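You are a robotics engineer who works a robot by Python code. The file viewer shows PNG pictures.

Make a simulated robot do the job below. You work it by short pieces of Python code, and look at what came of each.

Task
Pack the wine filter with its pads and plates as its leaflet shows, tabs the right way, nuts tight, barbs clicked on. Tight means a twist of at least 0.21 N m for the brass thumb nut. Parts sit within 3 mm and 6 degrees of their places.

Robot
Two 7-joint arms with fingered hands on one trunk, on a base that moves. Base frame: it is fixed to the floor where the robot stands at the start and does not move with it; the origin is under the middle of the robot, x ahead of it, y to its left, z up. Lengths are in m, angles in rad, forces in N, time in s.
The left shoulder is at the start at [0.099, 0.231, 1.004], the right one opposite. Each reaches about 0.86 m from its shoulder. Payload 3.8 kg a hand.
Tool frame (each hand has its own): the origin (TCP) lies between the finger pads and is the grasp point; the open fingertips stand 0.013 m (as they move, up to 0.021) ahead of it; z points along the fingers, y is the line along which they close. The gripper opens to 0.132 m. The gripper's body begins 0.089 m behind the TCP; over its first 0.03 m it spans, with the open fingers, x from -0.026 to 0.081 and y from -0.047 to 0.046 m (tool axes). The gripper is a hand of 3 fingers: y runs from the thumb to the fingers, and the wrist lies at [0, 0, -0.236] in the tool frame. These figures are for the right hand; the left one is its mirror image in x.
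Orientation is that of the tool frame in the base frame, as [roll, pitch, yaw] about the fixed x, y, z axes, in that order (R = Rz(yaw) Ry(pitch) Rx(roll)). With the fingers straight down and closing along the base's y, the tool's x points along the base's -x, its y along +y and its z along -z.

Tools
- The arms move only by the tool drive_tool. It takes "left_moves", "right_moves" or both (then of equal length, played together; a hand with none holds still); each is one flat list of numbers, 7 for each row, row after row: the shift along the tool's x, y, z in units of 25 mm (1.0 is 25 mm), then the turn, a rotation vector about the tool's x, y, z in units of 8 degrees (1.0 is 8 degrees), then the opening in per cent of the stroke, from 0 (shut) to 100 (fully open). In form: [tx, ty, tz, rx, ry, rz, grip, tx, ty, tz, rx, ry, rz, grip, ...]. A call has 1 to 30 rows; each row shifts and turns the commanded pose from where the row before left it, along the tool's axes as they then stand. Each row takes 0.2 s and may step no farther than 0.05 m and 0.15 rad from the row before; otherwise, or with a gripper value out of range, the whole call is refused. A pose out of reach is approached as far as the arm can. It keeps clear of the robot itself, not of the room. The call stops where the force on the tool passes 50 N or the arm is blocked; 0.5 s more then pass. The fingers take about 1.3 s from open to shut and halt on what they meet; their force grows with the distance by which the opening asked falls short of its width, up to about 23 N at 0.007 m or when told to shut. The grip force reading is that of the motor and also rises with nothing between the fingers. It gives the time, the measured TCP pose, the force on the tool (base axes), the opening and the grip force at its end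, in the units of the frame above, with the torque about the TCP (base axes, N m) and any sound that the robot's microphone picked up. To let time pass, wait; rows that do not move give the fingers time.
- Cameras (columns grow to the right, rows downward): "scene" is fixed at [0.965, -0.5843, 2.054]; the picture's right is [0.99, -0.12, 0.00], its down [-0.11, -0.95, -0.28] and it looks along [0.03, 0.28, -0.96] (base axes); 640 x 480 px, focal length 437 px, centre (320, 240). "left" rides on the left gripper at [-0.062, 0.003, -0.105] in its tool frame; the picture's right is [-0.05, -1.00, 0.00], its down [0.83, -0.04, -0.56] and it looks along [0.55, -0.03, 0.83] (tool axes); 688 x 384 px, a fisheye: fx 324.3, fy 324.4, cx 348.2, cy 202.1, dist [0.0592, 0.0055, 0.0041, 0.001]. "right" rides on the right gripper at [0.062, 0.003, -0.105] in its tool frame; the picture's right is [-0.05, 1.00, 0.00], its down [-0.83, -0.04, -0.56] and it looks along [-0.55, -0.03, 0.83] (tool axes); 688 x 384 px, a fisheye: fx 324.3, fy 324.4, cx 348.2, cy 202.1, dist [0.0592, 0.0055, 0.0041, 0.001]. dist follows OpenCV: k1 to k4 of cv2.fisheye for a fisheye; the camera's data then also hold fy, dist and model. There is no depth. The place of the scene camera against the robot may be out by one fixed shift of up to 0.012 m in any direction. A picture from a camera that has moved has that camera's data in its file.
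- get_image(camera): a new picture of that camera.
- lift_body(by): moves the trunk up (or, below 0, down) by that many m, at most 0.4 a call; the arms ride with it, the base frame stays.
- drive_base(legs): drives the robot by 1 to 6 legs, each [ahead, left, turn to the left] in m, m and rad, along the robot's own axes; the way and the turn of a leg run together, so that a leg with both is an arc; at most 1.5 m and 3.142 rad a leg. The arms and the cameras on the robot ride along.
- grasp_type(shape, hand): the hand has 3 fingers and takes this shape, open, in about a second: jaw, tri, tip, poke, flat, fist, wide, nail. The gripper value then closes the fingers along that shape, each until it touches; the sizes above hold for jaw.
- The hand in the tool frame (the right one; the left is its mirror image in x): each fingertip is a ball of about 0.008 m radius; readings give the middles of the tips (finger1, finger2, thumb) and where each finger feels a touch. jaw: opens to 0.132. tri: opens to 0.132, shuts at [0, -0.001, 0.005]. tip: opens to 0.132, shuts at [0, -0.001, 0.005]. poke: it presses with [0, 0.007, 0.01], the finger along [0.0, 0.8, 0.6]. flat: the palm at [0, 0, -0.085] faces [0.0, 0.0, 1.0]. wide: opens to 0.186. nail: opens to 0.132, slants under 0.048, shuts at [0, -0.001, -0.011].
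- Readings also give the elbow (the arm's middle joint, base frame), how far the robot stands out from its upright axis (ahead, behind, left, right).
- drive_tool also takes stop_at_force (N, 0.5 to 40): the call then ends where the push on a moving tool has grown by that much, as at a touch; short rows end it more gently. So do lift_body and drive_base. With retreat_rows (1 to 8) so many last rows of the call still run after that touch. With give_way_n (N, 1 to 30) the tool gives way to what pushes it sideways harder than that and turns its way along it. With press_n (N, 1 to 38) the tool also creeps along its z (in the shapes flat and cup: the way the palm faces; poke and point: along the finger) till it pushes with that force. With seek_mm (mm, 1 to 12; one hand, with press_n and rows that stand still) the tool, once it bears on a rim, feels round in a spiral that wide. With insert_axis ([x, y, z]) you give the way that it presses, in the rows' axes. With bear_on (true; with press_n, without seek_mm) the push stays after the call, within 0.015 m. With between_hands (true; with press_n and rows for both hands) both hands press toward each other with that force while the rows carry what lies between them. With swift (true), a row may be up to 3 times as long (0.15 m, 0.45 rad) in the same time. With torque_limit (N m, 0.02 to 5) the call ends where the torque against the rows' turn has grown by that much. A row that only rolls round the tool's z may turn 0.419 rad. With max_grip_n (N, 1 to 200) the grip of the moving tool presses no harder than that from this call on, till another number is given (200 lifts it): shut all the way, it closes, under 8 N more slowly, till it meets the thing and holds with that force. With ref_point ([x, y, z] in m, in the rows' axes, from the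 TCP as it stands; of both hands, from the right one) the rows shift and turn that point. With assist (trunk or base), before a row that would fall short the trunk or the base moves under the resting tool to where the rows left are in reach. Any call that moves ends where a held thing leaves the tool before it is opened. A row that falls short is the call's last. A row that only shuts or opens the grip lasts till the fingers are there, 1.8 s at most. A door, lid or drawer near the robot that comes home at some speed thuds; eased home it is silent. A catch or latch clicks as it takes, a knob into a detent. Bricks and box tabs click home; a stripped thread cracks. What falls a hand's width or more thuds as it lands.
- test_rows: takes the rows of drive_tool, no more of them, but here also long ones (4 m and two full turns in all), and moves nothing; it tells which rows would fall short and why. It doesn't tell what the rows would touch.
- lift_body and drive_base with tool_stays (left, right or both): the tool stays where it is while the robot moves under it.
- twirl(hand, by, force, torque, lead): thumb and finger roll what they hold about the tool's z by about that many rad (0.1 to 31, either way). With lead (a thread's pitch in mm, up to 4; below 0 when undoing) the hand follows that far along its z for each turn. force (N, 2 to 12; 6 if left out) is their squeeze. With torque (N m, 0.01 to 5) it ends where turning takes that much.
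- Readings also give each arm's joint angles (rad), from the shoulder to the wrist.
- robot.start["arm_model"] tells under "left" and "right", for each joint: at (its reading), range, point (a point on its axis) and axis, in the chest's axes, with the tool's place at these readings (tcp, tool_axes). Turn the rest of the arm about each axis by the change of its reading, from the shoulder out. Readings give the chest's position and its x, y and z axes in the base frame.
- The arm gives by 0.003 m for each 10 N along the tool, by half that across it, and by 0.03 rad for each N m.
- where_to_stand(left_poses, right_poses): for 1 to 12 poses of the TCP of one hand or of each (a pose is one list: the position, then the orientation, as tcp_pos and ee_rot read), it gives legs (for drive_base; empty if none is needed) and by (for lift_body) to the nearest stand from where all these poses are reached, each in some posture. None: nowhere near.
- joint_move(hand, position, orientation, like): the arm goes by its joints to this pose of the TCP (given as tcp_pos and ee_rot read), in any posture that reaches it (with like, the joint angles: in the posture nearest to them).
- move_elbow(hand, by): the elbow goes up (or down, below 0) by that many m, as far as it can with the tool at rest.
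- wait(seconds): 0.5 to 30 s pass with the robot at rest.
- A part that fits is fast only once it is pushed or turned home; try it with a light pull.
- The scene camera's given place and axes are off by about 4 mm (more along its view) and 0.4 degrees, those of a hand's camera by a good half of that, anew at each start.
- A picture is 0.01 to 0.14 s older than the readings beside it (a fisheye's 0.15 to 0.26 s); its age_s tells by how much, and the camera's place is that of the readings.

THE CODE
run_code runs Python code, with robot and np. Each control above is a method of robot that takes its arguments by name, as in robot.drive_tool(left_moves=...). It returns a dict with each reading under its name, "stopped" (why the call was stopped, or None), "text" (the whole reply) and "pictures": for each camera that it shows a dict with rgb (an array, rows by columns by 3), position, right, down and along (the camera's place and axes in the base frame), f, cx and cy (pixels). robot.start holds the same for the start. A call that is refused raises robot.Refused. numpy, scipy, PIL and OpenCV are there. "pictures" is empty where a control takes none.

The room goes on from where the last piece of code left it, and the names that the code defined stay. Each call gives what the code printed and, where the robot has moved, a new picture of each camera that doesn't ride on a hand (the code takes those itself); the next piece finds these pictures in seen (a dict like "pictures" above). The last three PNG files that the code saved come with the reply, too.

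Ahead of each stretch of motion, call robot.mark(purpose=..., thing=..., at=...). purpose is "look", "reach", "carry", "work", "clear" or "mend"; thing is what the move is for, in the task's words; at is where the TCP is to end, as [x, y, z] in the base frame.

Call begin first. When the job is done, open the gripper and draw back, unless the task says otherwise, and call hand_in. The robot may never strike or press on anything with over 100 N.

Request:
begin()

```text
The code runs in /workdir/runs/start0.
clock: 0.0
left_tcp_pos: [0.4752, 0.1765, 1.061]
left_ee_rot: [-3.141, -0.001, -3.141]
left_contact_force: [0.4, 1.6, -0.1]
left_moment: [-0.01, -0.01, 0.04]
left_finger_gap: 0.1319
left_grasp_force: 0.0
left_shape: jaw
left_fingertips: [[-0.012, 0.074, 0.0046], [0.0121, 0.0732, 0.005], [-0.0006, -0.0751, 0.0037]]
left_joint angles: [2.95, -0.269, 1.765, 1.574, 1.065, 2.011, -2.374]
left_elbow: [0.2728, 0.0051, 1.1602]
right_tcp_pos: [0.3775, -0.2243, 1.0264]
right_ee_rot: [-3.14, -0.001, -3.141]
right_contact_force: [-0.4, 0.4, 0.8]
right_moment: [0.0, -0.01, -0.02]
right_finger_gap: 0.1318
right_grasp_force: 0.0
right_shape: jaw
right_fingertips: [[0.0124, 0.0737, 0.0059], [-0.0119, 0.0746, 0.0049], [0.0003, -0.0752, 0.004]]
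right_joint angles: [2.442, 1.473, -0.993, 2.016, 2.241, -2.011, -0.269]
right_elbow: [0.2826, -0.4701, 1.1199]
trunk travel left (down, up): [-0.282, 0.2]
robot x, y, heading: [0.0023, -0.0001, 0.004]
stands out: [0.562, 0.293, 0.31, 0.541]
chest position: [0.058, 0.0006, 0.9868]
chest axes: [[0.8334, 0.0, -0.5527], [0.0, 1.0, 0.0], [0.5527, 0.0, 0.8334]]
at 0 s; pictures: scene
```

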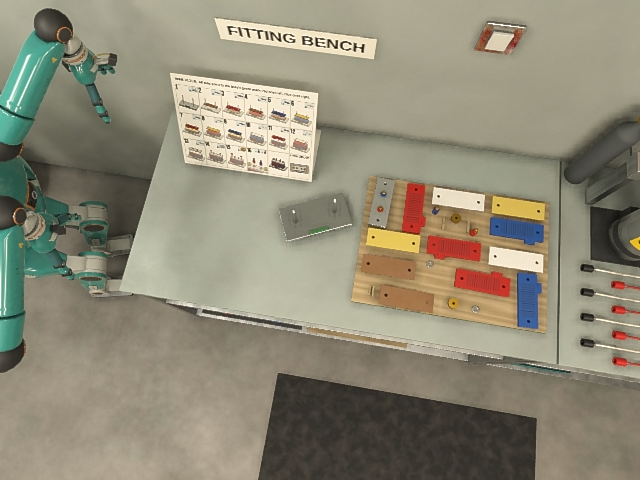

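```python
import json, os
from PIL import Image
print(robot.start.keys())
for k,v in robot.start.items():
    if k not in ('pictures','text'): print(k, v)
p=robot.start['pictures']['scene']
print({k:v for k,v in p.items() if k!='rgb'})
im=Image.fromarray(p['rgb'])
im.crop((160,60,330,190)).resize((1360,1040),Image.LANCZOS).save('a.png')
im.crop((340,165,570,345)).resize((1380,1080),Image.LANCZOS).save('b.png')
print([m for m in dir(robot) if not m.startswith('_')])
```

```text
dict_keys(['stopped', 'text', 'clock', 'left_tcp_pos', 'left_ee_rot', 'left_contact_force', 'left_moment', 'left_finger_gap', 'left_grasp_force', 'left_shape', 'left_fingertips', 'left_joint angles', 'left_elbow', 'right_tcp_pos', 'right_ee_rot', 'right_contact_force', 'right_moment', 'right_finger_gap', 'right_grasp_force', 'right_shape', 'right_fingertips', 'right_joint angles', 'right_elbow', 'trunk travel left (down, up)', 'robot x, y, heading', 'stands out', 'chest position', 'chest axes', 'pictures', 'arm_model'])
stopped None
clock 0.0
left_tcp_pos [0.4752, 0.1765, 1.061]
left_ee_rot [-3.141, -0.001, -3.141]
left_contact_force [0.4, 1.6, -0.1]
left_moment [-0.01, -0.01, 0.04]
left_finger_gap 0.1319
left_grasp_force 0.0
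left_shape jaw
left_fingertips [[-0.012, 0.074, 0.0046], [0.0121, 0.0732, 0.005], [-0.0006, -0.0751, 0.0037]]
left_joint angles [2.95, -0.269, 1.765, 1.574, 1.065, 2.011, -2.374]
left_elbow [0.2728, 0.0051, 1.1602]
right_tcp_pos [0.3775, -0.2243, 1.0264]
right_ee_rot [-3.14, -0.001, -3.141]
right_contact_force [-0.4, 0.4, 0.8]
right_moment [0.0, -0.01, -0.02]
right_finger_gap 0.1318
right_grasp_force 0.0
right_shape jaw
right_fingertips [[0.0124, 0.0737, 0.0059], [-0.0119, 0.0746, 0.0049], [0.0003, -0.0752, 0.004]]
right_joint angles [2.442, 1.473, -0.993, 2.016, 2.241, -2.011, -0.269]
right_elbow [0.2826, -0.4701, 1.1199]
trunk travel left (down, up) [-0.282, 0.2]
robot x, y, heading [0.0023, -0.0001, 0.004]
stands out [0.562, 0.293, 0.31, 0.541]
chest position [0.058, 0.0006, 0.9868]
chest axes [[0.8334, 0.0, -0.5527], [0.0, 1.0, 0.0], [0.5527, 0.0, 0.8334]]
arm_model {'left': {'at': [2.94926, -0.26861, 1.76435, 1.57516, 1.06465, 2.00992, -2.37365], 'range': [[-1.15192, 2.96706], [-0.40143, 2.56563], [-2.56563, 2.56563], [0.03491, 2.51327], [-2.86234, 2.86234], [-2.00713, 2.00713], [-3.00197, 3.00197]], 'point': [[0.02, 0.1739, 0.0], [0.0239, 0.231, 0.0386], [0.0395, 0.1576, 0.0996], [0.0844, 0.0055, 0.2629], [0.1167, 0.0451, 0.3485], [0.1752, 0.1768, 0.4906], [0.2056, 0.1768, 0.4447]], 'axis': [[0.0, -0.9553, -0.2955], [-0.9816, -0.0565, 0.1827], [-0.1611, 0.7589, -0.631], [-0.9434, 0.0693, 0.3242], [-0.2891, -0.6508, -0.702], [-0.5994, 0.6949, -0.3974], [-0.5527, -0.0002, 0.8334]], 'slides': [False, False, False, False, False, False, False], 'tcp': [0.3059, 0.1768, 0.2936], 'tool_axes': [[-0.8334, 0.0003, -0.5527], [0.0002, 1.0, 0.0003], [0.5527, 0.0002, -0.8334]]}, 'right': {'at': [2.44102, 1.47271, -0.99344, 2.01516, 2.24118, -2.0101, -0.26878], 'range': [[-1.15192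, 2.96706], [-0.40143, 2.56563], [-2.56563, 2.56563], [0.03491, 2.51327], [-2.86234, 2.86234], [-2.00713, 2.00713], [-3.00197, 3.00197]], 'point': [[0.02, -0.1739, 0.0], [0.0332, -0.2323, 0.0344], [0.0573, -0.309, 0.0881], [0.1161, -0.4705, 0.2373], [0.1205, -0.4011, 0.3088], [0.1135, -0.2246, 0.4074], [0.1439, -0.2246, 0.3615]], 'axis': [[0.0, -0.9553, 0.2955], [0.7645, -0.1905, -0.6158], [0.2499, -0.793, 0.5556], [-0.9649, -0.1562, 0.2111], [-0.0347, 0.8725, 0.4873], [0.8035, -0.2656, 0.5328], [0.5527, 0.0001, -0.8334]], 'slides': [False, False, False, False, False, False, False], 'tcp': [0.2441, -0.2245, 0.2104], 'tool_axes': [[-0.8334, 0.0, -0.5527], [0.0, 1.0, 0.0001], [0.5527, 0.0001, -0.8334]]}}
{'position': array([ 0.965 , -0.5843,  2.054 ]), 'right': array([ 0.993 , -0.1181,  0.    ]), 'down': array([-0.1134, -0.9539, -0.2778]), 'along': array([ 0.0328,  0.2759, -0.9606]), 'f': 437.2, 'cx': 320.0, 'cy': 240.0, 'age_s': 0.137}
['Refused', 'start']
at 0 s; pictures: a.png, b.png
```

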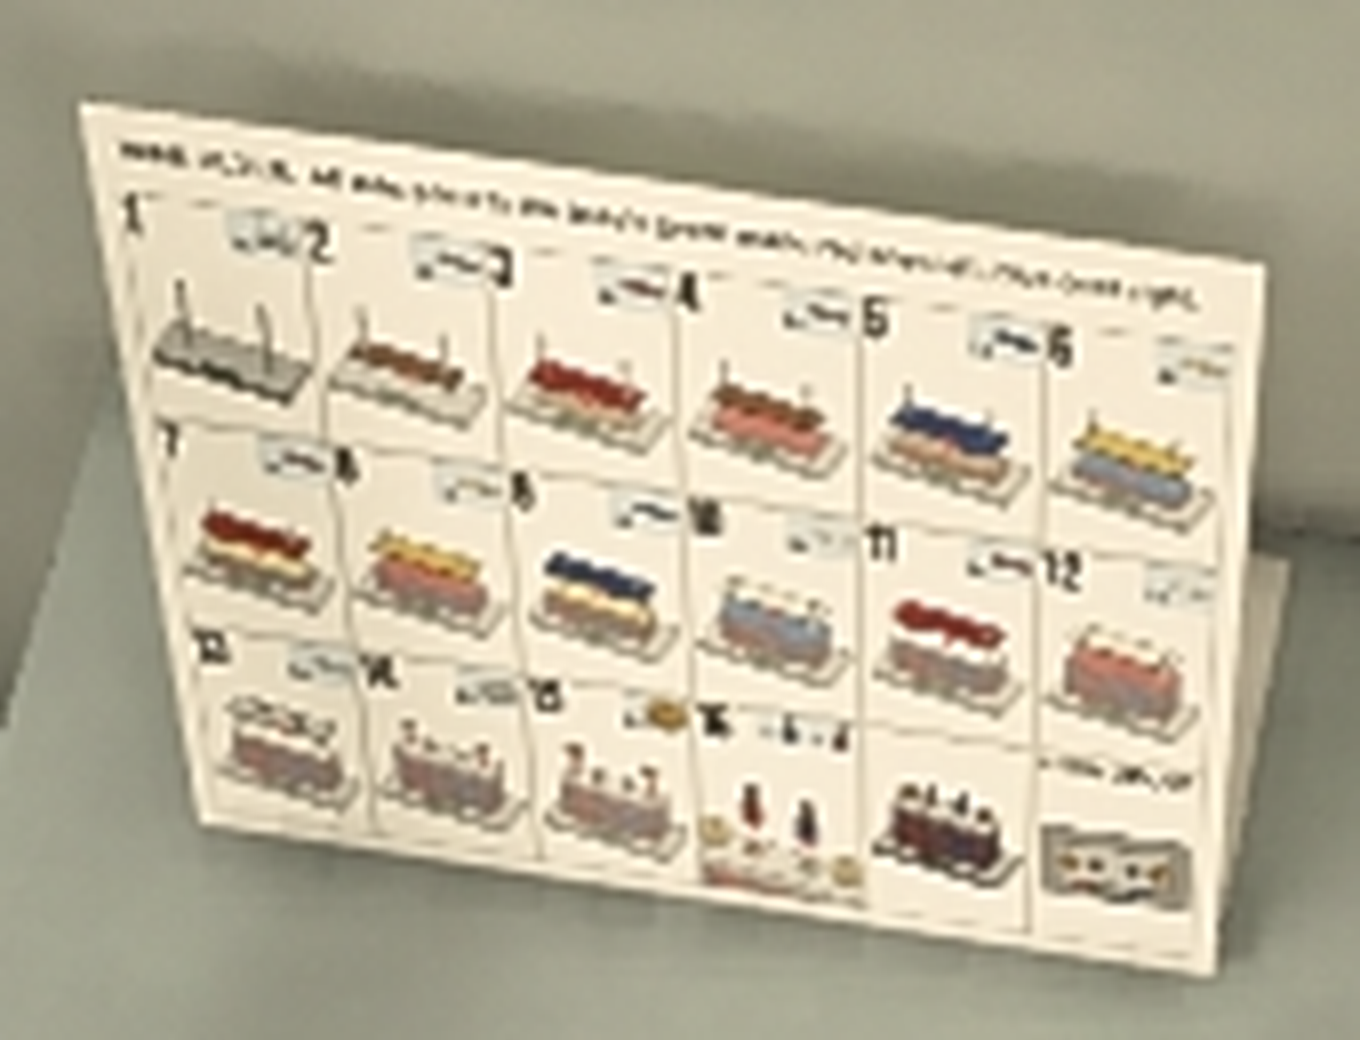

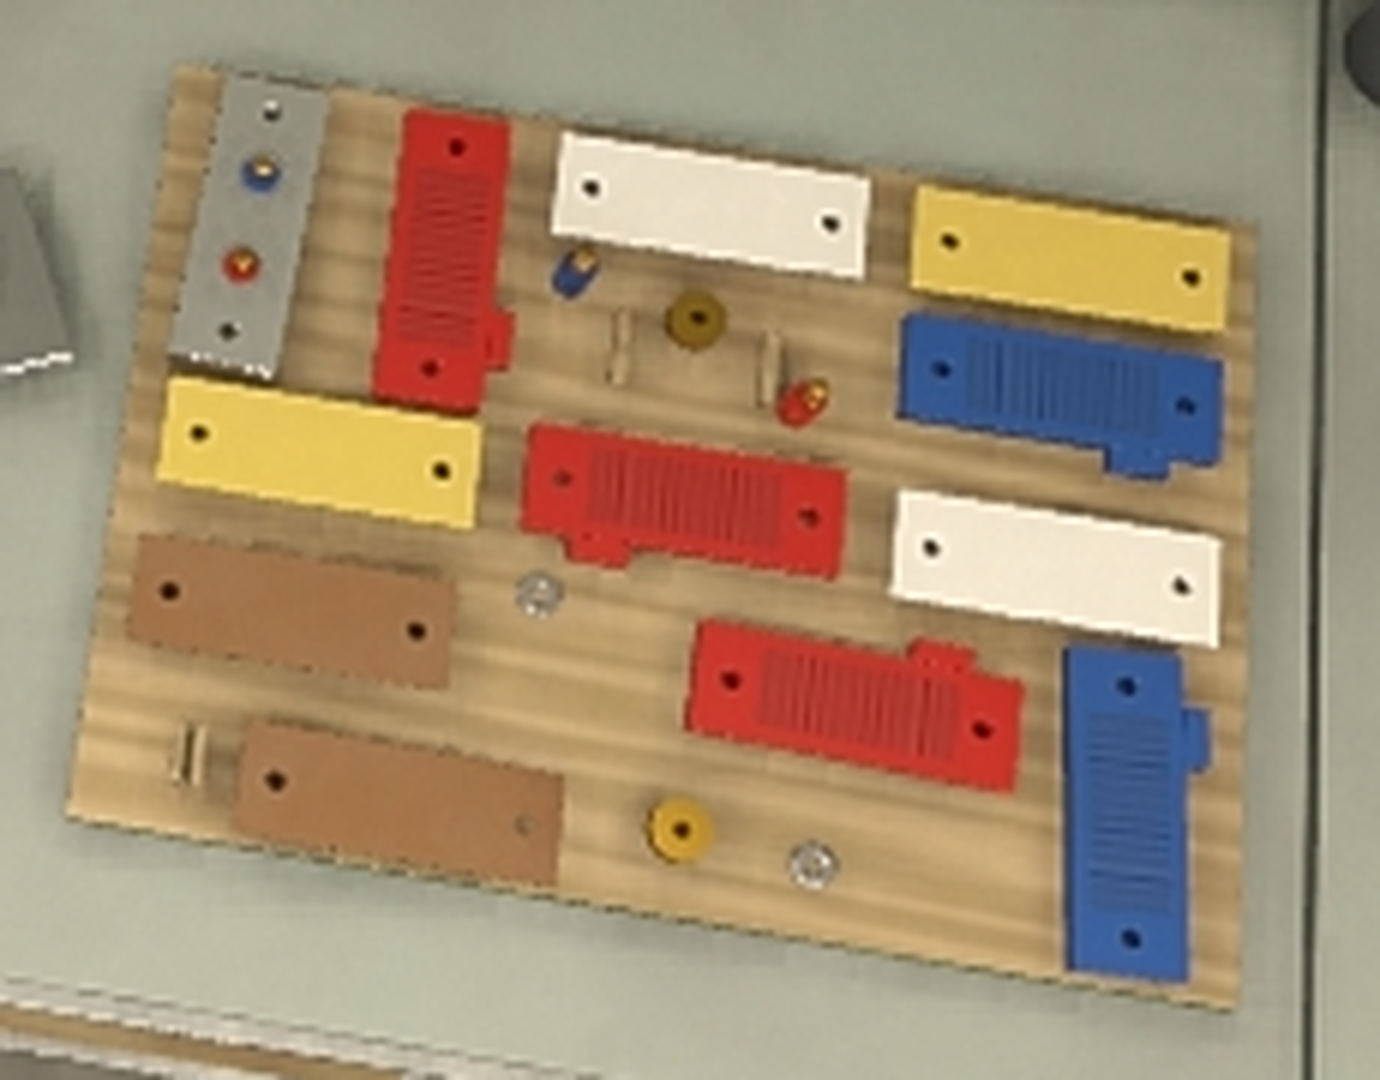

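```python
import cv2
from scipy.spatial.transform import Rotation as Rot
def getp(c):
    r=robot.get_image(camera=c)
    return r
r=getp('left'); print(r.keys()); 
pl=r['pictures']['left'] if 'pictures' in r else r
print({k:v for k,v in pl.items() if k!='rgb'})
pr=getp('right')['pictures']['right']
print({k:v for k,v in pr.items() if k!='rgb'})
Image.fromarray(np.vstack([pl['rgb'],pr['rgb']])).resize((1376,1536),Image.LANCZOS).save('a.png')
ps=getp('scene')['pictures']['scene']
Image.fromarray(ps['rgb']).resize((1280,960),Image.LANCZOS).save('b.png')
```

```text
dict_keys(['stopped', 'text', 'taken', 'pictures'])
{'position': array([0.5361, 0.1797, 1.1655]), 'right': array([ 5.120e-02, -9.987e-01,  1.000e-04]), 'down': array([-0.8305, -0.0425,  0.5553]), 'along': array([-0.5545, -0.0286, -0.8316]), 'f': 324.3, 'cx': 348.2, 'cy': 202.1, 'fy': 324.4, 'dist': array([0.0592, 0.0055, 0.0041, 0.001 ]), 'model': 'fisheye', 'age_s': 0.189}
{'position': array([ 0.3161, -0.2217,  1.1307]), 'right': array([ 0.0526,  0.9986, -0.001 ]), 'down': array([ 0.8301, -0.0432,  0.5559]), 'along': array([ 0.5552, -0.0301, -0.8312]), 'f': 324.3, 'cx': 348.2, 'cy': 202.1, 'fy': 324.4, 'dist': array([0.0592, 0.0055, 0.0041, 0.001 ]), 'model': 'fisheye', 'age_s': 0.237}
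at 0 s; pictures: a.png, b.png
```

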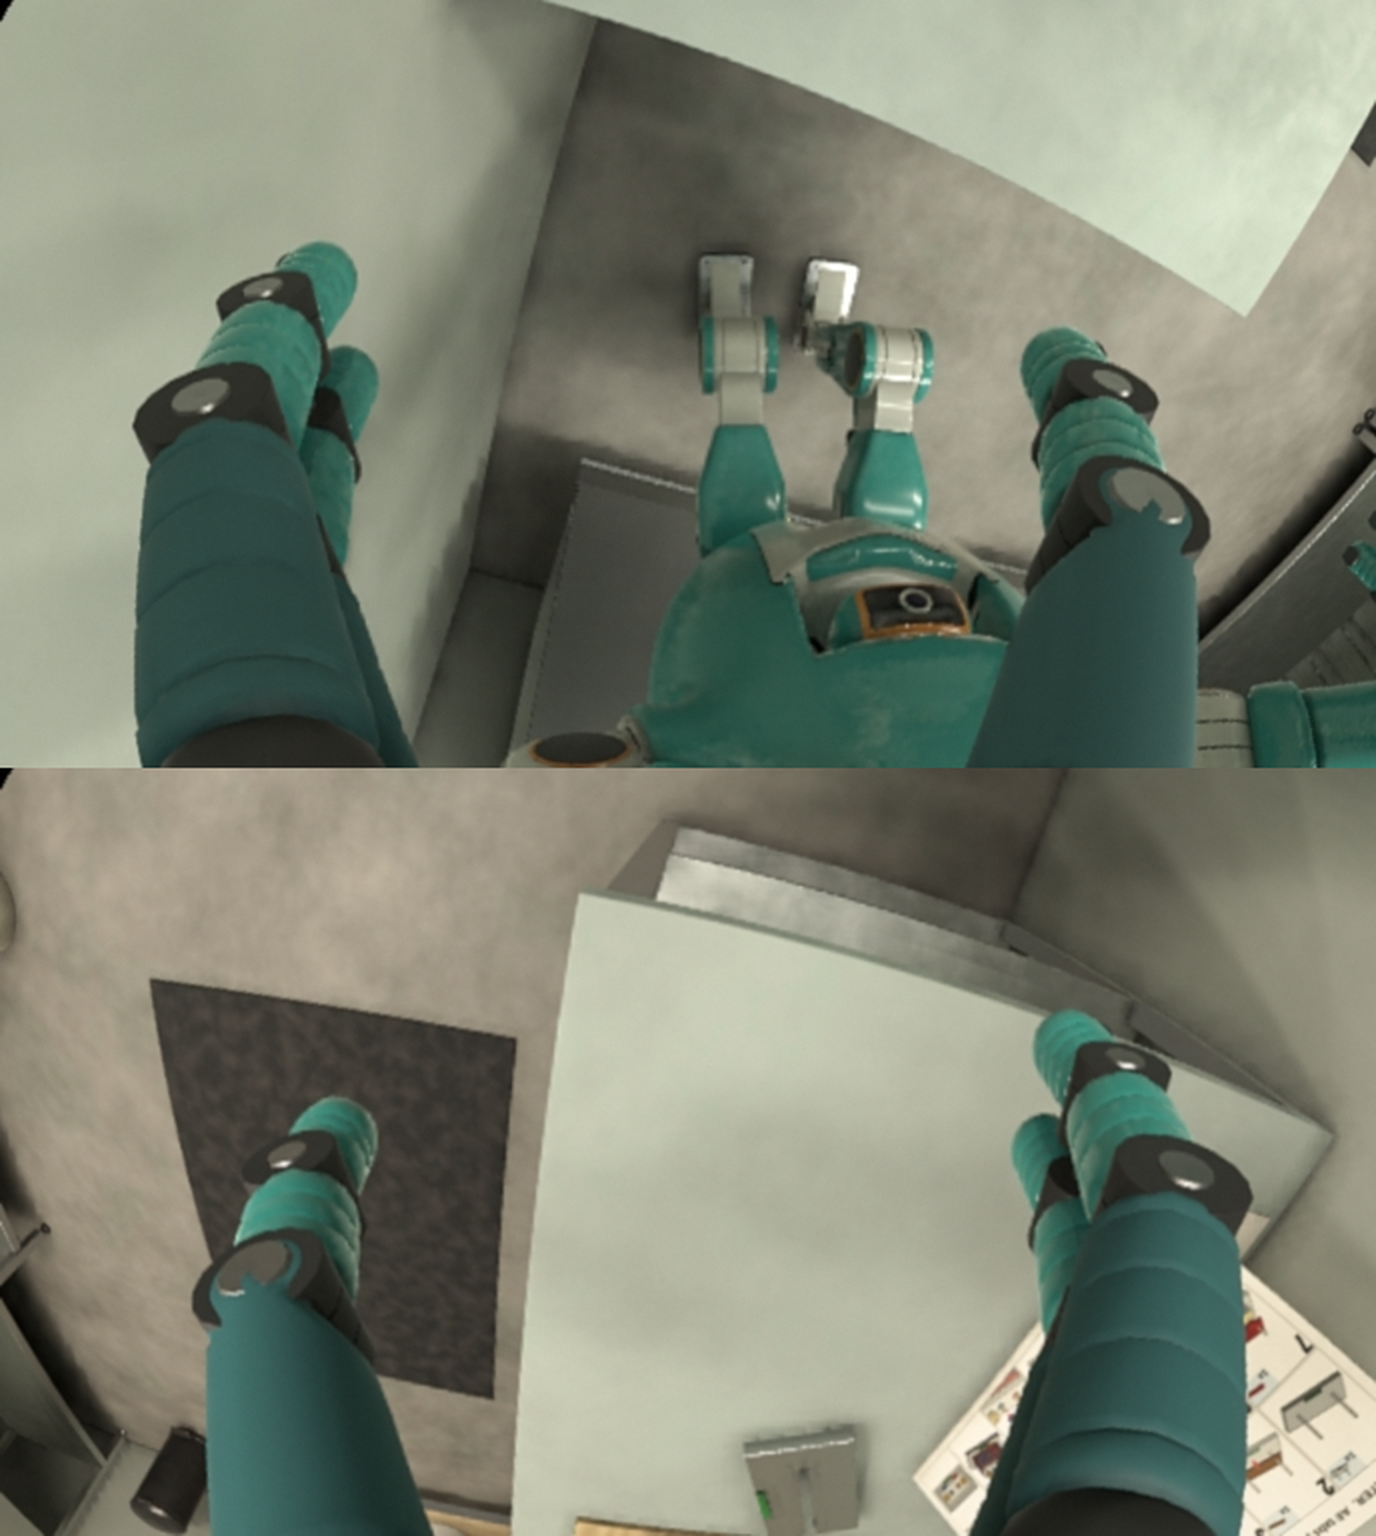

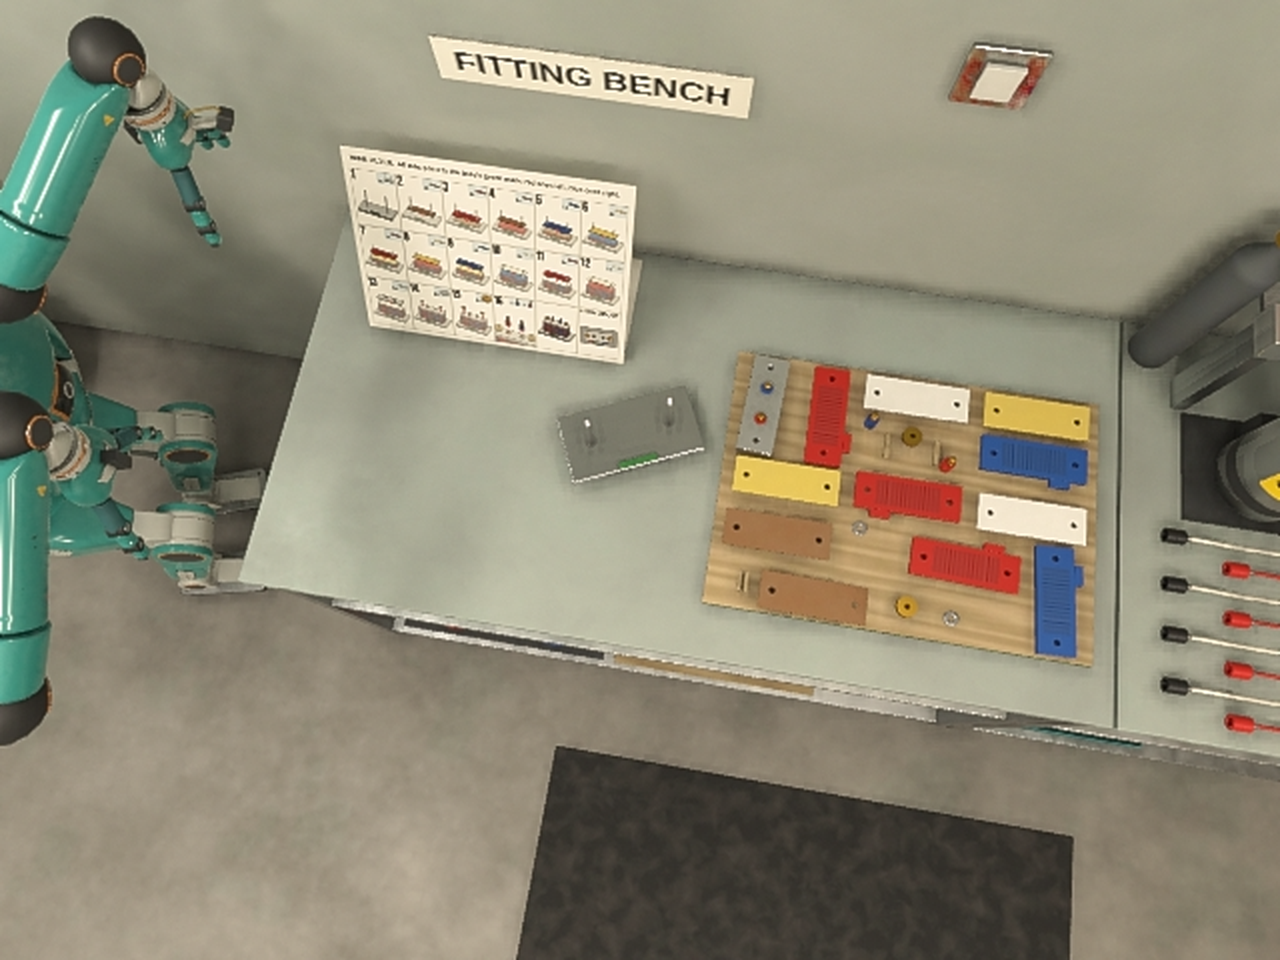

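```python
def ray(p,u,v):
    if p.get('model')=='fisheye':
        x=(u-p['cx'])/p['f']; y=(v-p['cy'])/p['fy']
        td=np.hypot(x,y); th=td; k=p['dist']
        for _ in range(20):
            t2=th*th
            f=th*(1+k[0]*t2+k[1]*t2**2+k[2]*t2**3+k[3]*t2**4)-td
            df=1+3*k[0]*t2+5*k[1]*t2**2+7*k[2]*t2**3+9*k[3]*t2**4
            th-=f/df
        s=np.sin(th)/td if td>1e-9 else 1
        d=x*s*p['right']+y*s*p['down']+np.cos(th)*p['along']
    else:
        d=(u-p['cx'])/p['f']*p['right']+(v-p['cy'])/p['f']*p['down']+p['along']
    return d/np.linalg.norm(d)
def proj(p,P):
    P=np.asarray(P,float); d=P-p['position']
    x=d@p['right']; y=d@p['down']; z=d@p['along']
    if p.get('model')=='fisheye':
        r=np.hypot(x,y); th=np.arctan2(r,z); k=p['dist']; t2=th*th
        td=th*(1+k[0]*t2+k[1]*t2**2+k[2]*t2**3+k[3]*t2**4)
        s=td/np.maximum(r,1e-12)
        return np.stack([p['cx']+p['f']*x*s,p['cy']+p['fy']*y*s],-1)
    return np.stack([p['cx']+p['f']*x/z,p['cy']+p['f']*y/z],-1)
def onz(p,u,v,z):
    d=ray(p,u,v); t=(z-p['position'][2])/d[2]; return p['position']+t*d
def tri(obs):
    A=np.zeros((3,3)); b=np.zeros(3)
    for p,u,v in obs:
        d=ray(p,u,v); M=np.eye(3)-np.outer(d,d); A+=M; b+=M@p['position']
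    X=np.linalg.solve(A,b)
    res=[np.linalg.norm(np.cross(X-p['position'],ray(p,u,v))) for p,u,v in obs]
    return X,np.round(res,4)
np.set_printoptions(precision=4,suppress=True)
print(tri([(ps,120,290),(pl,622.5,158.5),(pr,290,(893-768)/2)]))
print(tri([(ps,312,181),(pr,457,(1478-768)/2)]))
print(tri([(ps,351,301),(pr,288,(1519-768)/2)]))
print(tri([(ps,278,373),(pr,258,(1038-768)/2)]))
print(tri([(ps,537,418),(pr,247,(1398-768)/2)]))
```

```text
(array([ 0.381 , -0.2946,  0.75  ]), array([0.0122, 0.0083, 0.0072]))
(array([ 1.0068, -0.0081,  0.7563]), array([0.004, 0.004]))
(array([ 1.0779, -0.4113,  0.7579]), array([0.0015, 0.0015]))
(array([ 0.7666, -0.5958, -0.0402]), array([0.0068, 0.0068]))
(array([ 1.8958, -0.9219, -0.0357]), array([0.0052, 0.0052]))
at 0 s; pictures: none, as the robot has not moved
```

```python
for n,(u,v) in dict(cornFL=(120,290),cornFR=(557,363),cornBR=(560,160),BL=(174,111),b1=(279,211),b2=(344,193),b3=(352,224),b4=(286,242),
  brdFL=(351,301),brdFR=(546,333),brdBR=(550,202),brdBL=(370,176),leafL=(185,163),leafR=(312,181),rod1=(295,222),rod2=(335,211)).items():
    print(n,onz(ps,u,v,0.76))
def topdown(p,x0,x1,y0,y1,z,res=0.001,interp=cv2.INTER_CUBIC):
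    xs=np.arange(x0,x1,res); ys=np.arange(y1,y0,-res)
    X,Y=np.meshgrid(xs,ys); P=np.stack([X,Y,np.full_like(X,z)],-1)
    uv=proj(p,P).astype(np.float32)
    return cv2.remap(p['rgb'],uv[...,0],uv[...,1],interp)
def grid(img,x0,x1,y0,y1,res,step=0.1):
    img=img.copy()
    for x in np.arange(np.ceil(x0/step)*step,x1,step):
        u=int(round((x-x0)/res)); cv2.line(img,(u,0),(u,img.shape[0]),(0,255,255),1); cv2.putText(img,'%.2f'%x,(u+2,12),0,0.45,(0,0,255),1)
    for y in np.arange(np.ceil(y0/step)*step,y1,step):
        v=int(round((y1-y)/res)); cv2.line(img,(0,v),(img.shape[1],v),(0,255,255),1); cv2.putText(img,'%.2f'%y,(2,v-2),0,0.45,(0,0,255),1)
    return img
t=topdown(ps,0.3,1.8,-0.9,0.3,0.76)
Image.fromarray(grid(t,0.3,1.8,-0.9,0.3,0.001)).save('a.png')
a=topdown(pr,-1.5,2.8,-2.5,0.8,0.0,0.004)
b=topdown(pl,-1.5,2.8,-2.5,0.8,0.0,0.004)
Image.fromarray(np.vstack([grid(a,-1.5,2.8,-2.5,0.8,0.004,0.5),grid(b,-1.5,2.8,-2.5,0.8,0.004,0.5)])).save('b.png')
```

```text
cornFL [ 0.3985 -0.2963  0.76  ]
cornFR [ 1.6367 -0.6547  0.76  ]
cornBR [ 1.8165 -0.0358  0.76  ]
BL [0.5742 0.2946 0.76  ]
b1 [ 0.8925 -0.1033  0.76  ]
b2 [ 1.1033 -0.0672  0.76  ]
b3 [ 1.1143 -0.1729  0.76  ]
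b4 [ 0.9045 -0.2066  0.76  ]
brdFL [ 1.0782 -0.4102  0.76  ]
brdFR [ 1.6274 -0.5691  0.76  ]
brdBR [ 1.7458 -0.1743  0.76  ]
brdBL [ 1.1942 -0.0188  0.76  ]
leafL [0.6047 0.0975 0.76  ]
leafR [ 1.007  -0.0141  0.76  ]
rod1 [ 0.9387 -0.1454  0.76  ]
rod2 [ 1.0672 -0.124   0.76  ]
at 0 s; pictures: a.png, b.png
```

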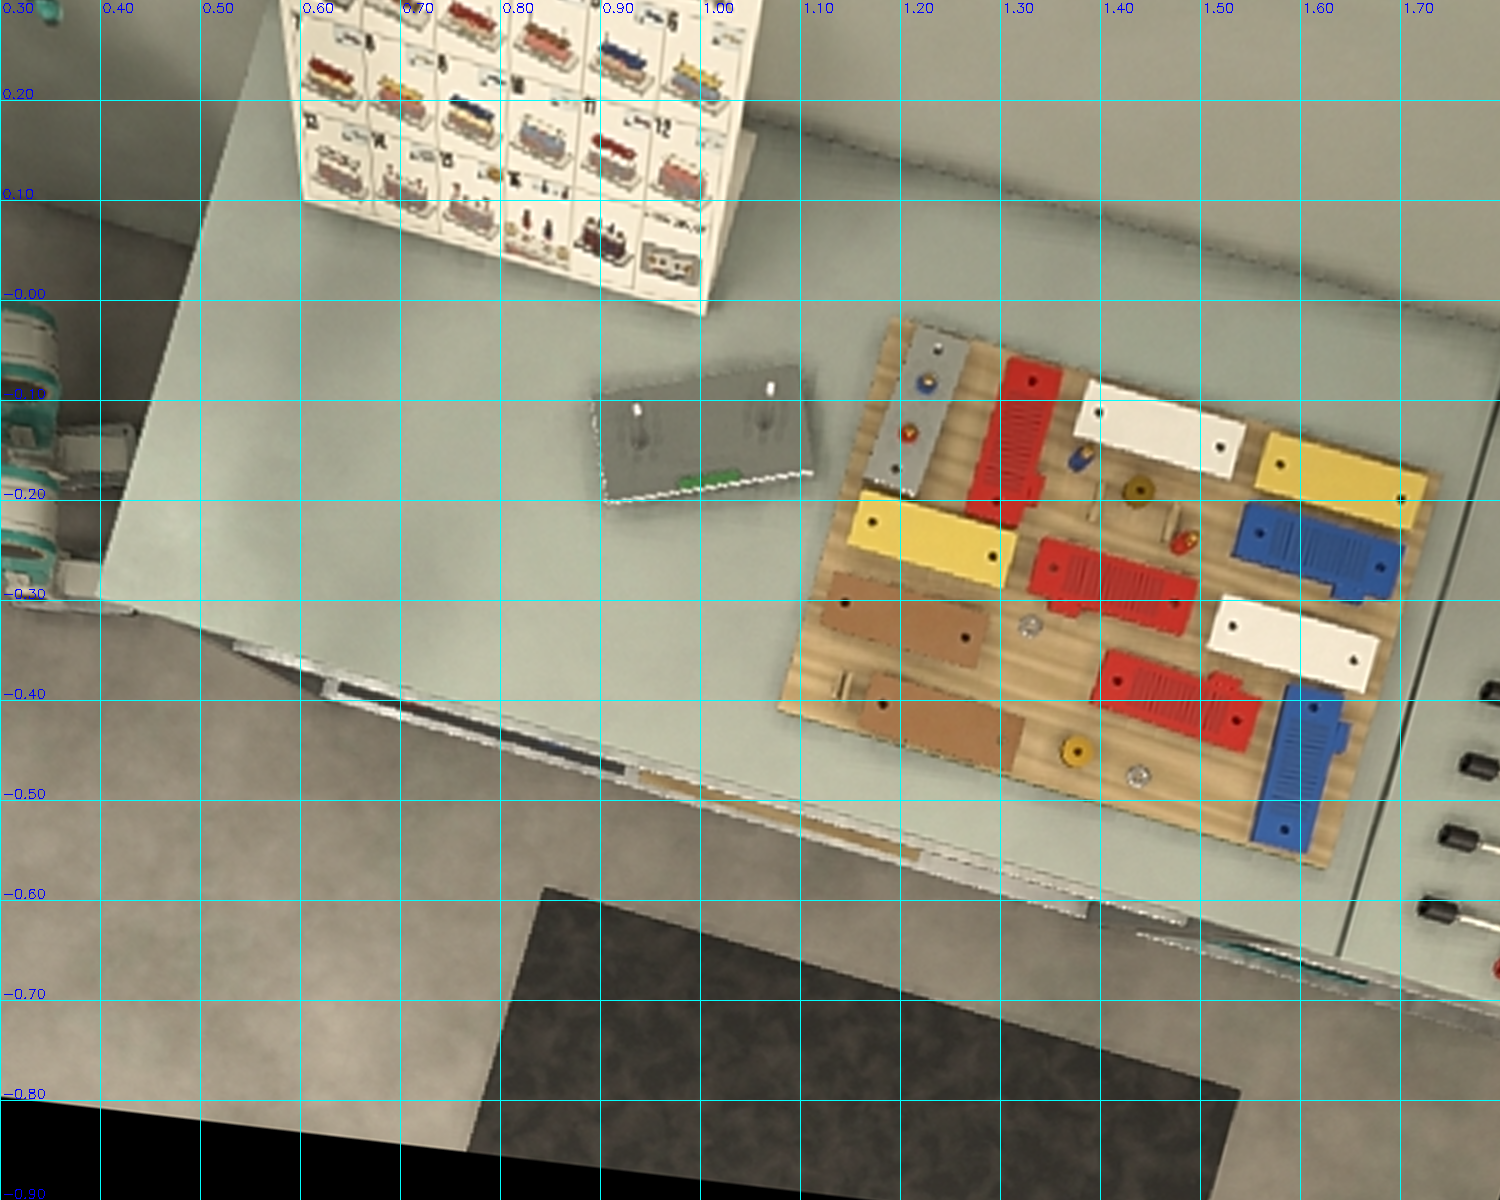

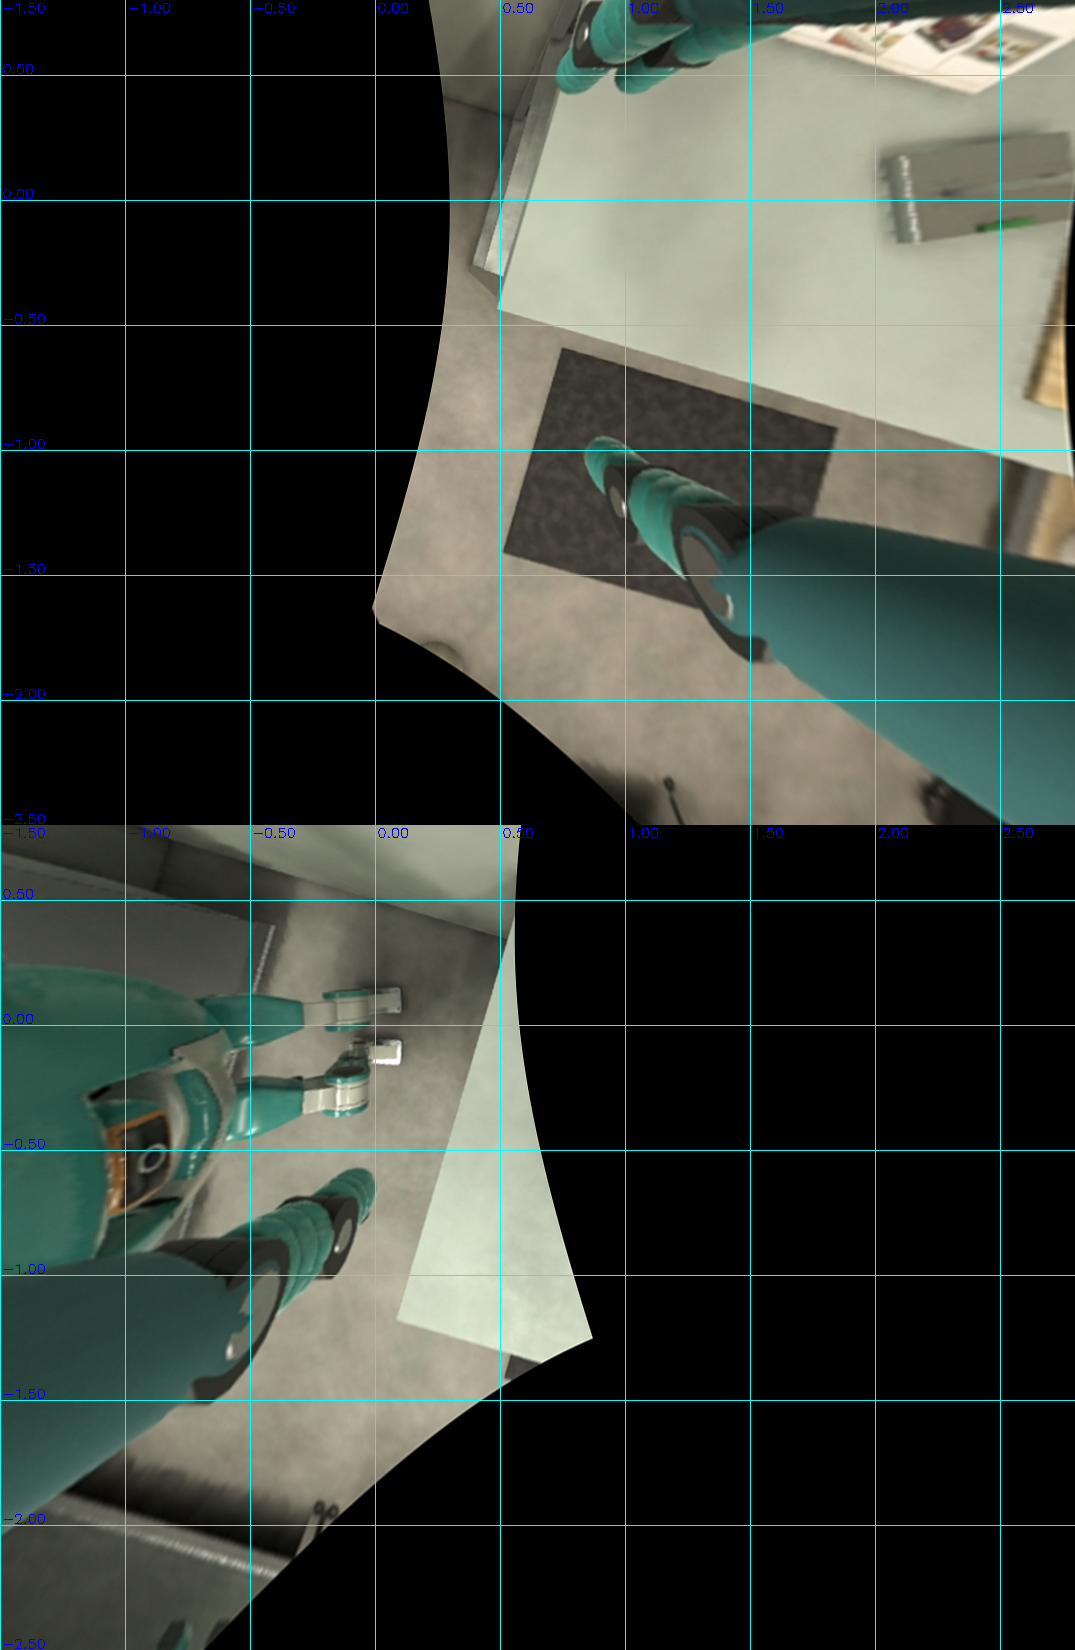

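```python
BA=np.arctan2(-0.6547+0.2963,1.6367-0.3985); print(np.degrees(BA))
O=np.array([0.3985,-0.2963]); EU=np.array([np.cos(BA),np.sin(BA)]); EV=np.array([-EU[1],EU[0]])
def W(u,v,z): return np.array([*(O+u*EU+v*EV),z])
def UV(P): P=np.asarray(P); return np.array([(P[:2]-O)@EU,(P[:2]-O)@EV])
HEAD=BA+np.pi/2
def Rdown(psi):  # psi: world azimuth of -tool x
    return Rot.from_euler('z',psi).as_matrix()@np.diag([-1.,1,-1])
def eul(R): return Rot.from_matrix(R).as_euler('xyz')
def pose(P,R): return [float(x) for x in list(P)+list(eul(R))]
def bpix(u,v): return (340+(u+.5)/6-.5,165+(v+.5)/6-.5)
holes=dict(top=((229,330),(272,110)),red1=((431,369),(457,147)),white1=((591,187),(831,223)),yel1=((949,241),(1191,277)),
 blue1=((942,369),(1186,405)),yel2=((199,432),(441,470)),red2=((562,477),(809,515)),white2=((931,548),(1181,586)),
 brown1=((169,591),(416,631)),red3=((731,681),(982,729)),blue2=((1131,939),(1127,685)),brown2=((275,780),(525,825)))
parts={}
for n,(a,b) in holes.items():
    A=onz(ps,*bpix(*a),0.78);B=onz(ps,*bpix(*b),0.78)
    parts[n]=((A+B)/2,np.arctan2(*(B-A)[1::-1]))
    print(n,(A+B)/2,UV((A+B)/2),round(np.linalg.norm(B-A),4),round(np.degrees(parts[n][1]-BA),1))
small={}
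for n,a in dict(nut1=(697,320),nut2=(681,830),w1=(540,594),w2=(813,865),bb=(570,280),br=(797,408)).items():
    small[n]=onz(ps,*bpix(*a),0.775); print(n,small[n],UV(small[n]))
BC=np.array([1.003,-0.135,0.8]); print('body',UV(BC))
print('knees',onz(ps,108,213,0.4),onz(ps,108,260,0.4))
poses=[pose(BC+[0,0,0.08],Rdown(np.radians(9.5))),pose(BC,Rdown(np.radians(9.5)))]
for n in ['yel1','blue1','white1','brown2','brown1']: poses.append(pose(parts[n][0],Rdown(BA)))
for n in ['top','blue2']: poses.append(pose(parts[n][0],Rdown(HEAD)))
poses.append(pose(parts['red3'][0],Rdown(BA+np.pi)))
r=robot.where_to_stand(right_poses=poses); print(r['text'])
```

```text
-16.14321520144076
top [ 1.2132 -0.1155  0.78  ] [0.7323 0.4002] 0.1249 86.9
red1 [ 1.3091 -0.148   0.78  ] [0.8335 0.3956] 0.1238 89.7
white1 [ 1.4518 -0.1362  0.78  ] [0.9673 0.4466] 0.1246 0.1
yel1 [ 1.6298 -0.1875  0.78  ] [1.1525 0.4469] 0.1241 0.2
blue1 [ 1.61   -0.2549  0.78  ] [1.1522 0.3766] 0.1234 0.4
yel2 [ 1.2282 -0.2437  0.78  ] [0.7823 0.2812] 0.1231 0.0
red2 [ 1.4069 -0.2887  0.78  ] [0.9665 0.2877] 0.1242 0.2
white2 [ 1.5832 -0.3466  0.78  ] [1.1519 0.281 ] 0.1239 0.3
brown1 [ 1.201  -0.3238  0.78  ] [0.7785 0.1967] 0.1235 -0.1
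red3 [ 1.4688 -0.4033  0.78  ] [1.0579 0.1948] 0.1233 -1.8
blue2 [ 1.5892 -0.4699  0.78  ] [1.192  0.1643] 0.1245 92.7
brown2 [ 1.2376 -0.4242  0.78  ] [0.8416 0.1104] 0.1225 -1.0
nut1 [ 1.4337 -0.1959  0.775 ] [0.9664 0.3842]
nut2 [ 1.3724 -0.4531  0.775 ] [0.9791 0.1202]
w1 [ 1.3263 -0.3289  0.775 ] [0.9003 0.2267]
w2 [ 1.4327 -0.4773  0.775 ] [1.0437 0.1137]
bb [ 1.3729 -0.1667  0.775 ] [0.8999 0.3954]
br [ 1.4747 -0.2486  0.775 ] [1.0205 0.3451]
body [0.5358 0.323 ]
knees [0.1906 0.1031 0.4   ] [ 0.1937 -0.0923  0.4   ]
legs: None
by: None
at 0 s; pictures: scene
```

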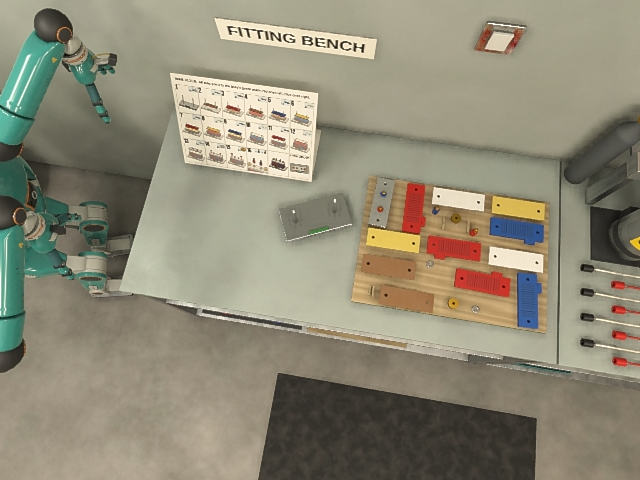

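```python
from scipy.optimize import least_squares
AM=robot.start['arm_model']
def rodr(a,t):
    K=np.array([[0,-a[2],a[1]],[a[2],0,-a[0]],[-a[1],a[0],0]]); return np.eye(3)+np.sin(t)*K+(1-np.cos(t))*K@K
AMn={h:dict(at=np.array(AM[h]['at']),pt=np.array(AM[h]['point']),ax=np.array([np.array(a)/np.linalg.norm(a) for a in AM[h]['axis']]),
     tcp=np.array(AM[h]['tcp']),R=Rot.from_matrix(np.array(AM[h]['tool_axes']).T).as_matrix(),rng=np.array(AM[h]['range'])) for h in AM}
def fk(h,q,ch):
    m=AMn[h]; R=np.eye(3); t=np.zeros(3); pts=[];axs=[]
    for i in range(7):
        pts.append(R@m['pt'][i]+t); axs.append(R@m['ax'][i])
        Ri=rodr(m['ax'][i],q[i]-m['at'][i]); ti=m['pt'][i]-Ri@m['pt'][i]
        t=R@ti+t; R=R@Ri
    cp,cR=ch
    return cp+cR@(R@m['tcp']+t), cR@R@m['R'], np.array(pts)@cR.T+cp, np.array(axs)@cR.T
def chest(r): return np.array(r['chest position']),np.array(r['chest axes']).T
ch0=chest(robot.start)
for h in ('left','right'):
    P,R,pts,axs=fk(h,robot.start[h+'_joint angles'],ch0); print(P,eul(R)); print(pts)
def ik(h,P,R,ch,q0,w=0.002,margin=0.0):
    rng=AMn[h]['rng']; lo=rng[:,0]+margin; hi=rng[:,1]-margin
    q0=np.clip(q0,lo+1e-4,hi-1e-4)
    def f(q):
        p,r,_,_=fk(h,q,ch); return np.r_[p-P,0.3*Rot.from_matrix(r@R.T).as_rotvec(),w*(q-q0)]
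    def J(q):
        p,r,pts,axs=fk(h,q,ch); return np.vstack([np.cross(axs,p-pts).T,0.3*axs.T,w*np.eye(7)])
    s=least_squares(f,q0,J,bounds=(lo,hi),max_nfev=80)
    return s.x,np.linalg.norm(s.fun[:6])
def chest_at(u,v,head,loc=ch0):
    Rz=Rot.from_euler('z',head).as_matrix()
    return W(u,v,0)+Rz@loc[0],Rz@loc[1]
qr0=np.array(robot.start['right_joint angles']); ql0=np.array(robot.start['left_joint angles'])
targets={'body':(BC,np.radians(9.5)),'bodyhi':(BC+[0,0,0.1],np.radians(9.5))}
for n in parts:
    psi={'top':HEAD,'red1':HEAD,'blue2':HEAD,'red3':BA+np.pi}.get(n,BA)
    targets[n]=(parts[n][0],psi)
for (u,v,dh,dz) in [(0.65,-0.22,0,0),(0.65,-0.17,0,0.08)]:
    ch=chest_at(u,v,HEAD+dh); ch=(ch[0]+[0,0,dz],ch[1]); print(u,v,dh,dz)
    for n,(P,psi) in targets.items():
        q,e=ik('right',P,Rdown(psi),ch,np.array([1.3,0.8,-0.9,1.3,1.5,-1.3,0]))
        _,_,pts,_=fk('right',q,ch)
        print(n,np.round(q,2),round(e,4),UV(pts[3]),pts[3][2].round(3))
```

```text
[0.4752 0.1768 1.0626] [-3.1413 -0.0003  3.1391]
[[0.0747 0.1745 0.9757]
 [0.0992 0.2316 1.0058]
 [0.1459 0.1582 1.048 ]
 [0.2734 0.006  1.1593]
 [0.3477 0.0454 1.2129]
 [0.4752 0.1769 1.2991]
 [0.4752 0.1769 1.244 ]]
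[ 0.3775 -0.2241  1.0275] [-3.1407  0.0014 -3.1408]
[[ 0.0747 -0.1733  0.9757]
 [ 0.1047 -0.2317  0.9971]
 [ 0.1544 -0.3084  1.0286]
 [ 0.2858 -0.4699  1.1205]
 [ 0.3288 -0.4005  1.1778]
 [ 0.3772 -0.224   1.2639]
 [ 0.3773 -0.224   1.2088]]
0.65 -0.22 0 0
body [ 2.1   0.28 -1.02  1.09  1.36 -1.8   0.78] 0.0 [0.8006 0.1982] 0.975
bodyhi [ 2.3   0.28 -0.98  0.97  1.47 -1.91  0.74] 0.0 [0.7862 0.1911] 1.039
top [ 1.96  0.72 -1.02  1.25  1.41 -1.76 -0.64] 0.0 [0.9496 0.2014] 0.964
red1 [ 1.85  0.95 -0.95  1.39  1.43 -1.77 -0.75] 0.0 [1.0269 0.1745] 0.961
white1 [ 1.83  1.03 -0.89  1.03  1.37 -1.75  0.38] 0.0 [1.0491 0.163 ] 0.968
yel1 [ 1.98  1.02 -1.02  0.26  1.34 -1.65 -0.31] 0.0006 [1.0331 0.1724] 1.0
blue1 [ 1.6   1.39 -0.78  1.08  1.47 -1.71  0.07] 0.0 [1.1428 0.08  ] 0.979
yel2 [ 1.74  0.98 -0.85  1.89  1.48 -1.85  1.25] 0.0 [1.0447 0.1619] 0.937
red2 [ 1.49  1.44 -0.71  1.87  1.58 -1.71  0.8 ] 0.0 [1.1564 0.0606] 0.974
white2 [ 1.31  1.76 -0.75  1.56  1.73 -1.52  0.22] 0.0 [ 1.1897 -0.0154] 1.028
brown1 [ 1.71  1.05 -0.85  2.21  1.57 -1.83  1.51] 0.0 [1.0638 0.1504] 0.94
red3 [ 1.4   1.99 -0.91  2.1   1.82 -1.33 -2.57] 0.0001 [ 1.1897 -0.0657] 1.08
blue2 [ 1.48  2.19 -1.23  1.86  1.94 -1.21 -1.51] 0.0001 [ 1.1829 -0.1194] 1.11
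brown2 [ 1.37  1.12 -0.45  2.51  1.67 -2.01  1.6 ] 0.0086 [1.1098 0.0981] 0.89
0.65 -0.17 0 0.08
body [ 1.91  0.29 -1.06  1.34  1.25 -1.75  0.95] 0.0 [0.8205 0.2433] 0.991
bodyhi [ 2.1   0.33 -1.01  1.33  1.42 -1.86  0.98] 0.0 [0.8152 0.2518] 1.057
top [ 1.78  0.77 -1.05  1.51  1.34 -1.66 -0.49] 0.0 [0.9813 0.2358] 0.996
red1 [ 1.66  1.02 -0.97  1.64  1.37 -1.65 -0.62] 0.0 [1.0588 0.1996] 0.999
white1 [ 1.58  1.13 -0.85  1.34  1.36 -1.63  0.53] 0.0 [1.0927 0.1754] 1.004
yel1 [ 1.55  1.27 -0.84  0.93  1.43 -1.56  0.  ] 0.0 [1.1239 0.1493] 1.024
blue1 [ 1.3   1.52 -0.76  1.35  1.56 -1.48  0.17] 0.0 [1.1742 0.0797] 1.045
yel2 [ 1.5   0.96 -0.84  2.07  1.31 -1.8   1.34] 0.0 [1.0591 0.1854] 0.956
red2 [ 1.25  1.51 -0.73  2.06  1.49 -1.5   0.88] 0.0 [1.176  0.0756] 1.04
white2 [ 1.18  1.88 -0.94  1.75  1.77 -1.17  0.26] 0.0 [1.1944 0.0062] 1.126
brown1 [ 1.42  0.96 -0.84  2.37  1.32 -1.86  1.59] 0.0001 [1.0665 0.1726] 0.939
red3 [ 1.26  2.04 -1.09  2.26  1.64 -1.03 -2.49] 0.0001 [ 1.1892 -0.0276] 1.167
blue2 [ 0.08  1.15  0.73  1.95  1.27 -1.86 -1.47] 0.0001 [ 1.1935 -0.1248] 0.94
brown2 [ 1.09  1.   -0.54  2.51  1.35 -2.01  1.51] 0.0432 [1.1045 0.1069] 0.895
at 0 s; pictures: none, as the robot has not moved
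```

```python
LOG=[]
def show(r,h=None):
    global ST
    ST=r
    ks=['stopped','clock']
    for hh in ([h] if h else ['left','right']):
        ks+=[hh+'_'+k for k in ('tcp_pos','ee_rot','contact_force','moment','finger_gap','grasp_force','joint angles')]
    known=set(robot.start.keys())
    print('; '.join(f"{k.replace((h or '~')+'_','')}={r.get(k)}" for k in ks))
    ex={k:v for k,v in r.items() if k not in known}
    if ex: print('  extra:',ex)
    return r
robot.mark(purpose='reach',thing='wine filter parts on the bench',at=[0.3775,-0.2243,1.106])
r=robot.lift_body(by=0.08); print(r['text']); ST=r
```

```text
clock: 1.6
left_tcp_pos: [0.4749, 0.177, 1.1401]
left_ee_rot: [-3.14, -0.002, 3.139]
left_contact_force: [-0.5, -0.1, -0.3]
left_moment: [0.01, 0.0, 0.01]
left_finger_gap: 0.1319
left_grasp_force: 0.1
left_shape: jaw
left_fingertips: [[-0.012, 0.074, 0.0046], [0.0121, 0.0732, 0.005], [-0.0006, -0.0751, 0.0037]]
left_joint angles: [2.861, -0.241, 1.805, 1.508, 1.084, 2.012, -2.335]
left_elbow: [0.2685, 0.0142, 1.2372]
right_tcp_pos: [0.3785, -0.2251, 1.1045]
right_ee_rot: [3.14, -0.003, -3.14]
right_contact_force: [-0.3, -0.5, 0.1]
right_moment: [0.0, 0.03, -0.02]
right_finger_gap: 0.1318
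right_grasp_force: 0.2
right_shape: jaw
right_fingertips: [[0.0124, 0.0737, 0.0059], [-0.0119, 0.0746, 0.0049], [0.0003, -0.0752, 0.004]]
right_joint angles: [2.328, 1.436, -0.99, 1.965, 2.213, -2.012, -0.311]
right_elbow: [0.2758, -0.4656, 1.1972]
trunk travel left (down, up): [-0.362, 0.12]
robot x, y, heading: [0.0024, -0.0001, 0.004]
stands out: [0.564, 0.28, 0.312, 0.537]
chest position: [0.0443, -0.0002, 1.0606]
chest axes: [[0.8816, 0.0001, -0.4721], [0.0, 1.0, 0.0001], [0.4721, -0.0001, 0.8816]]
at 2 s; pictures: scene
```

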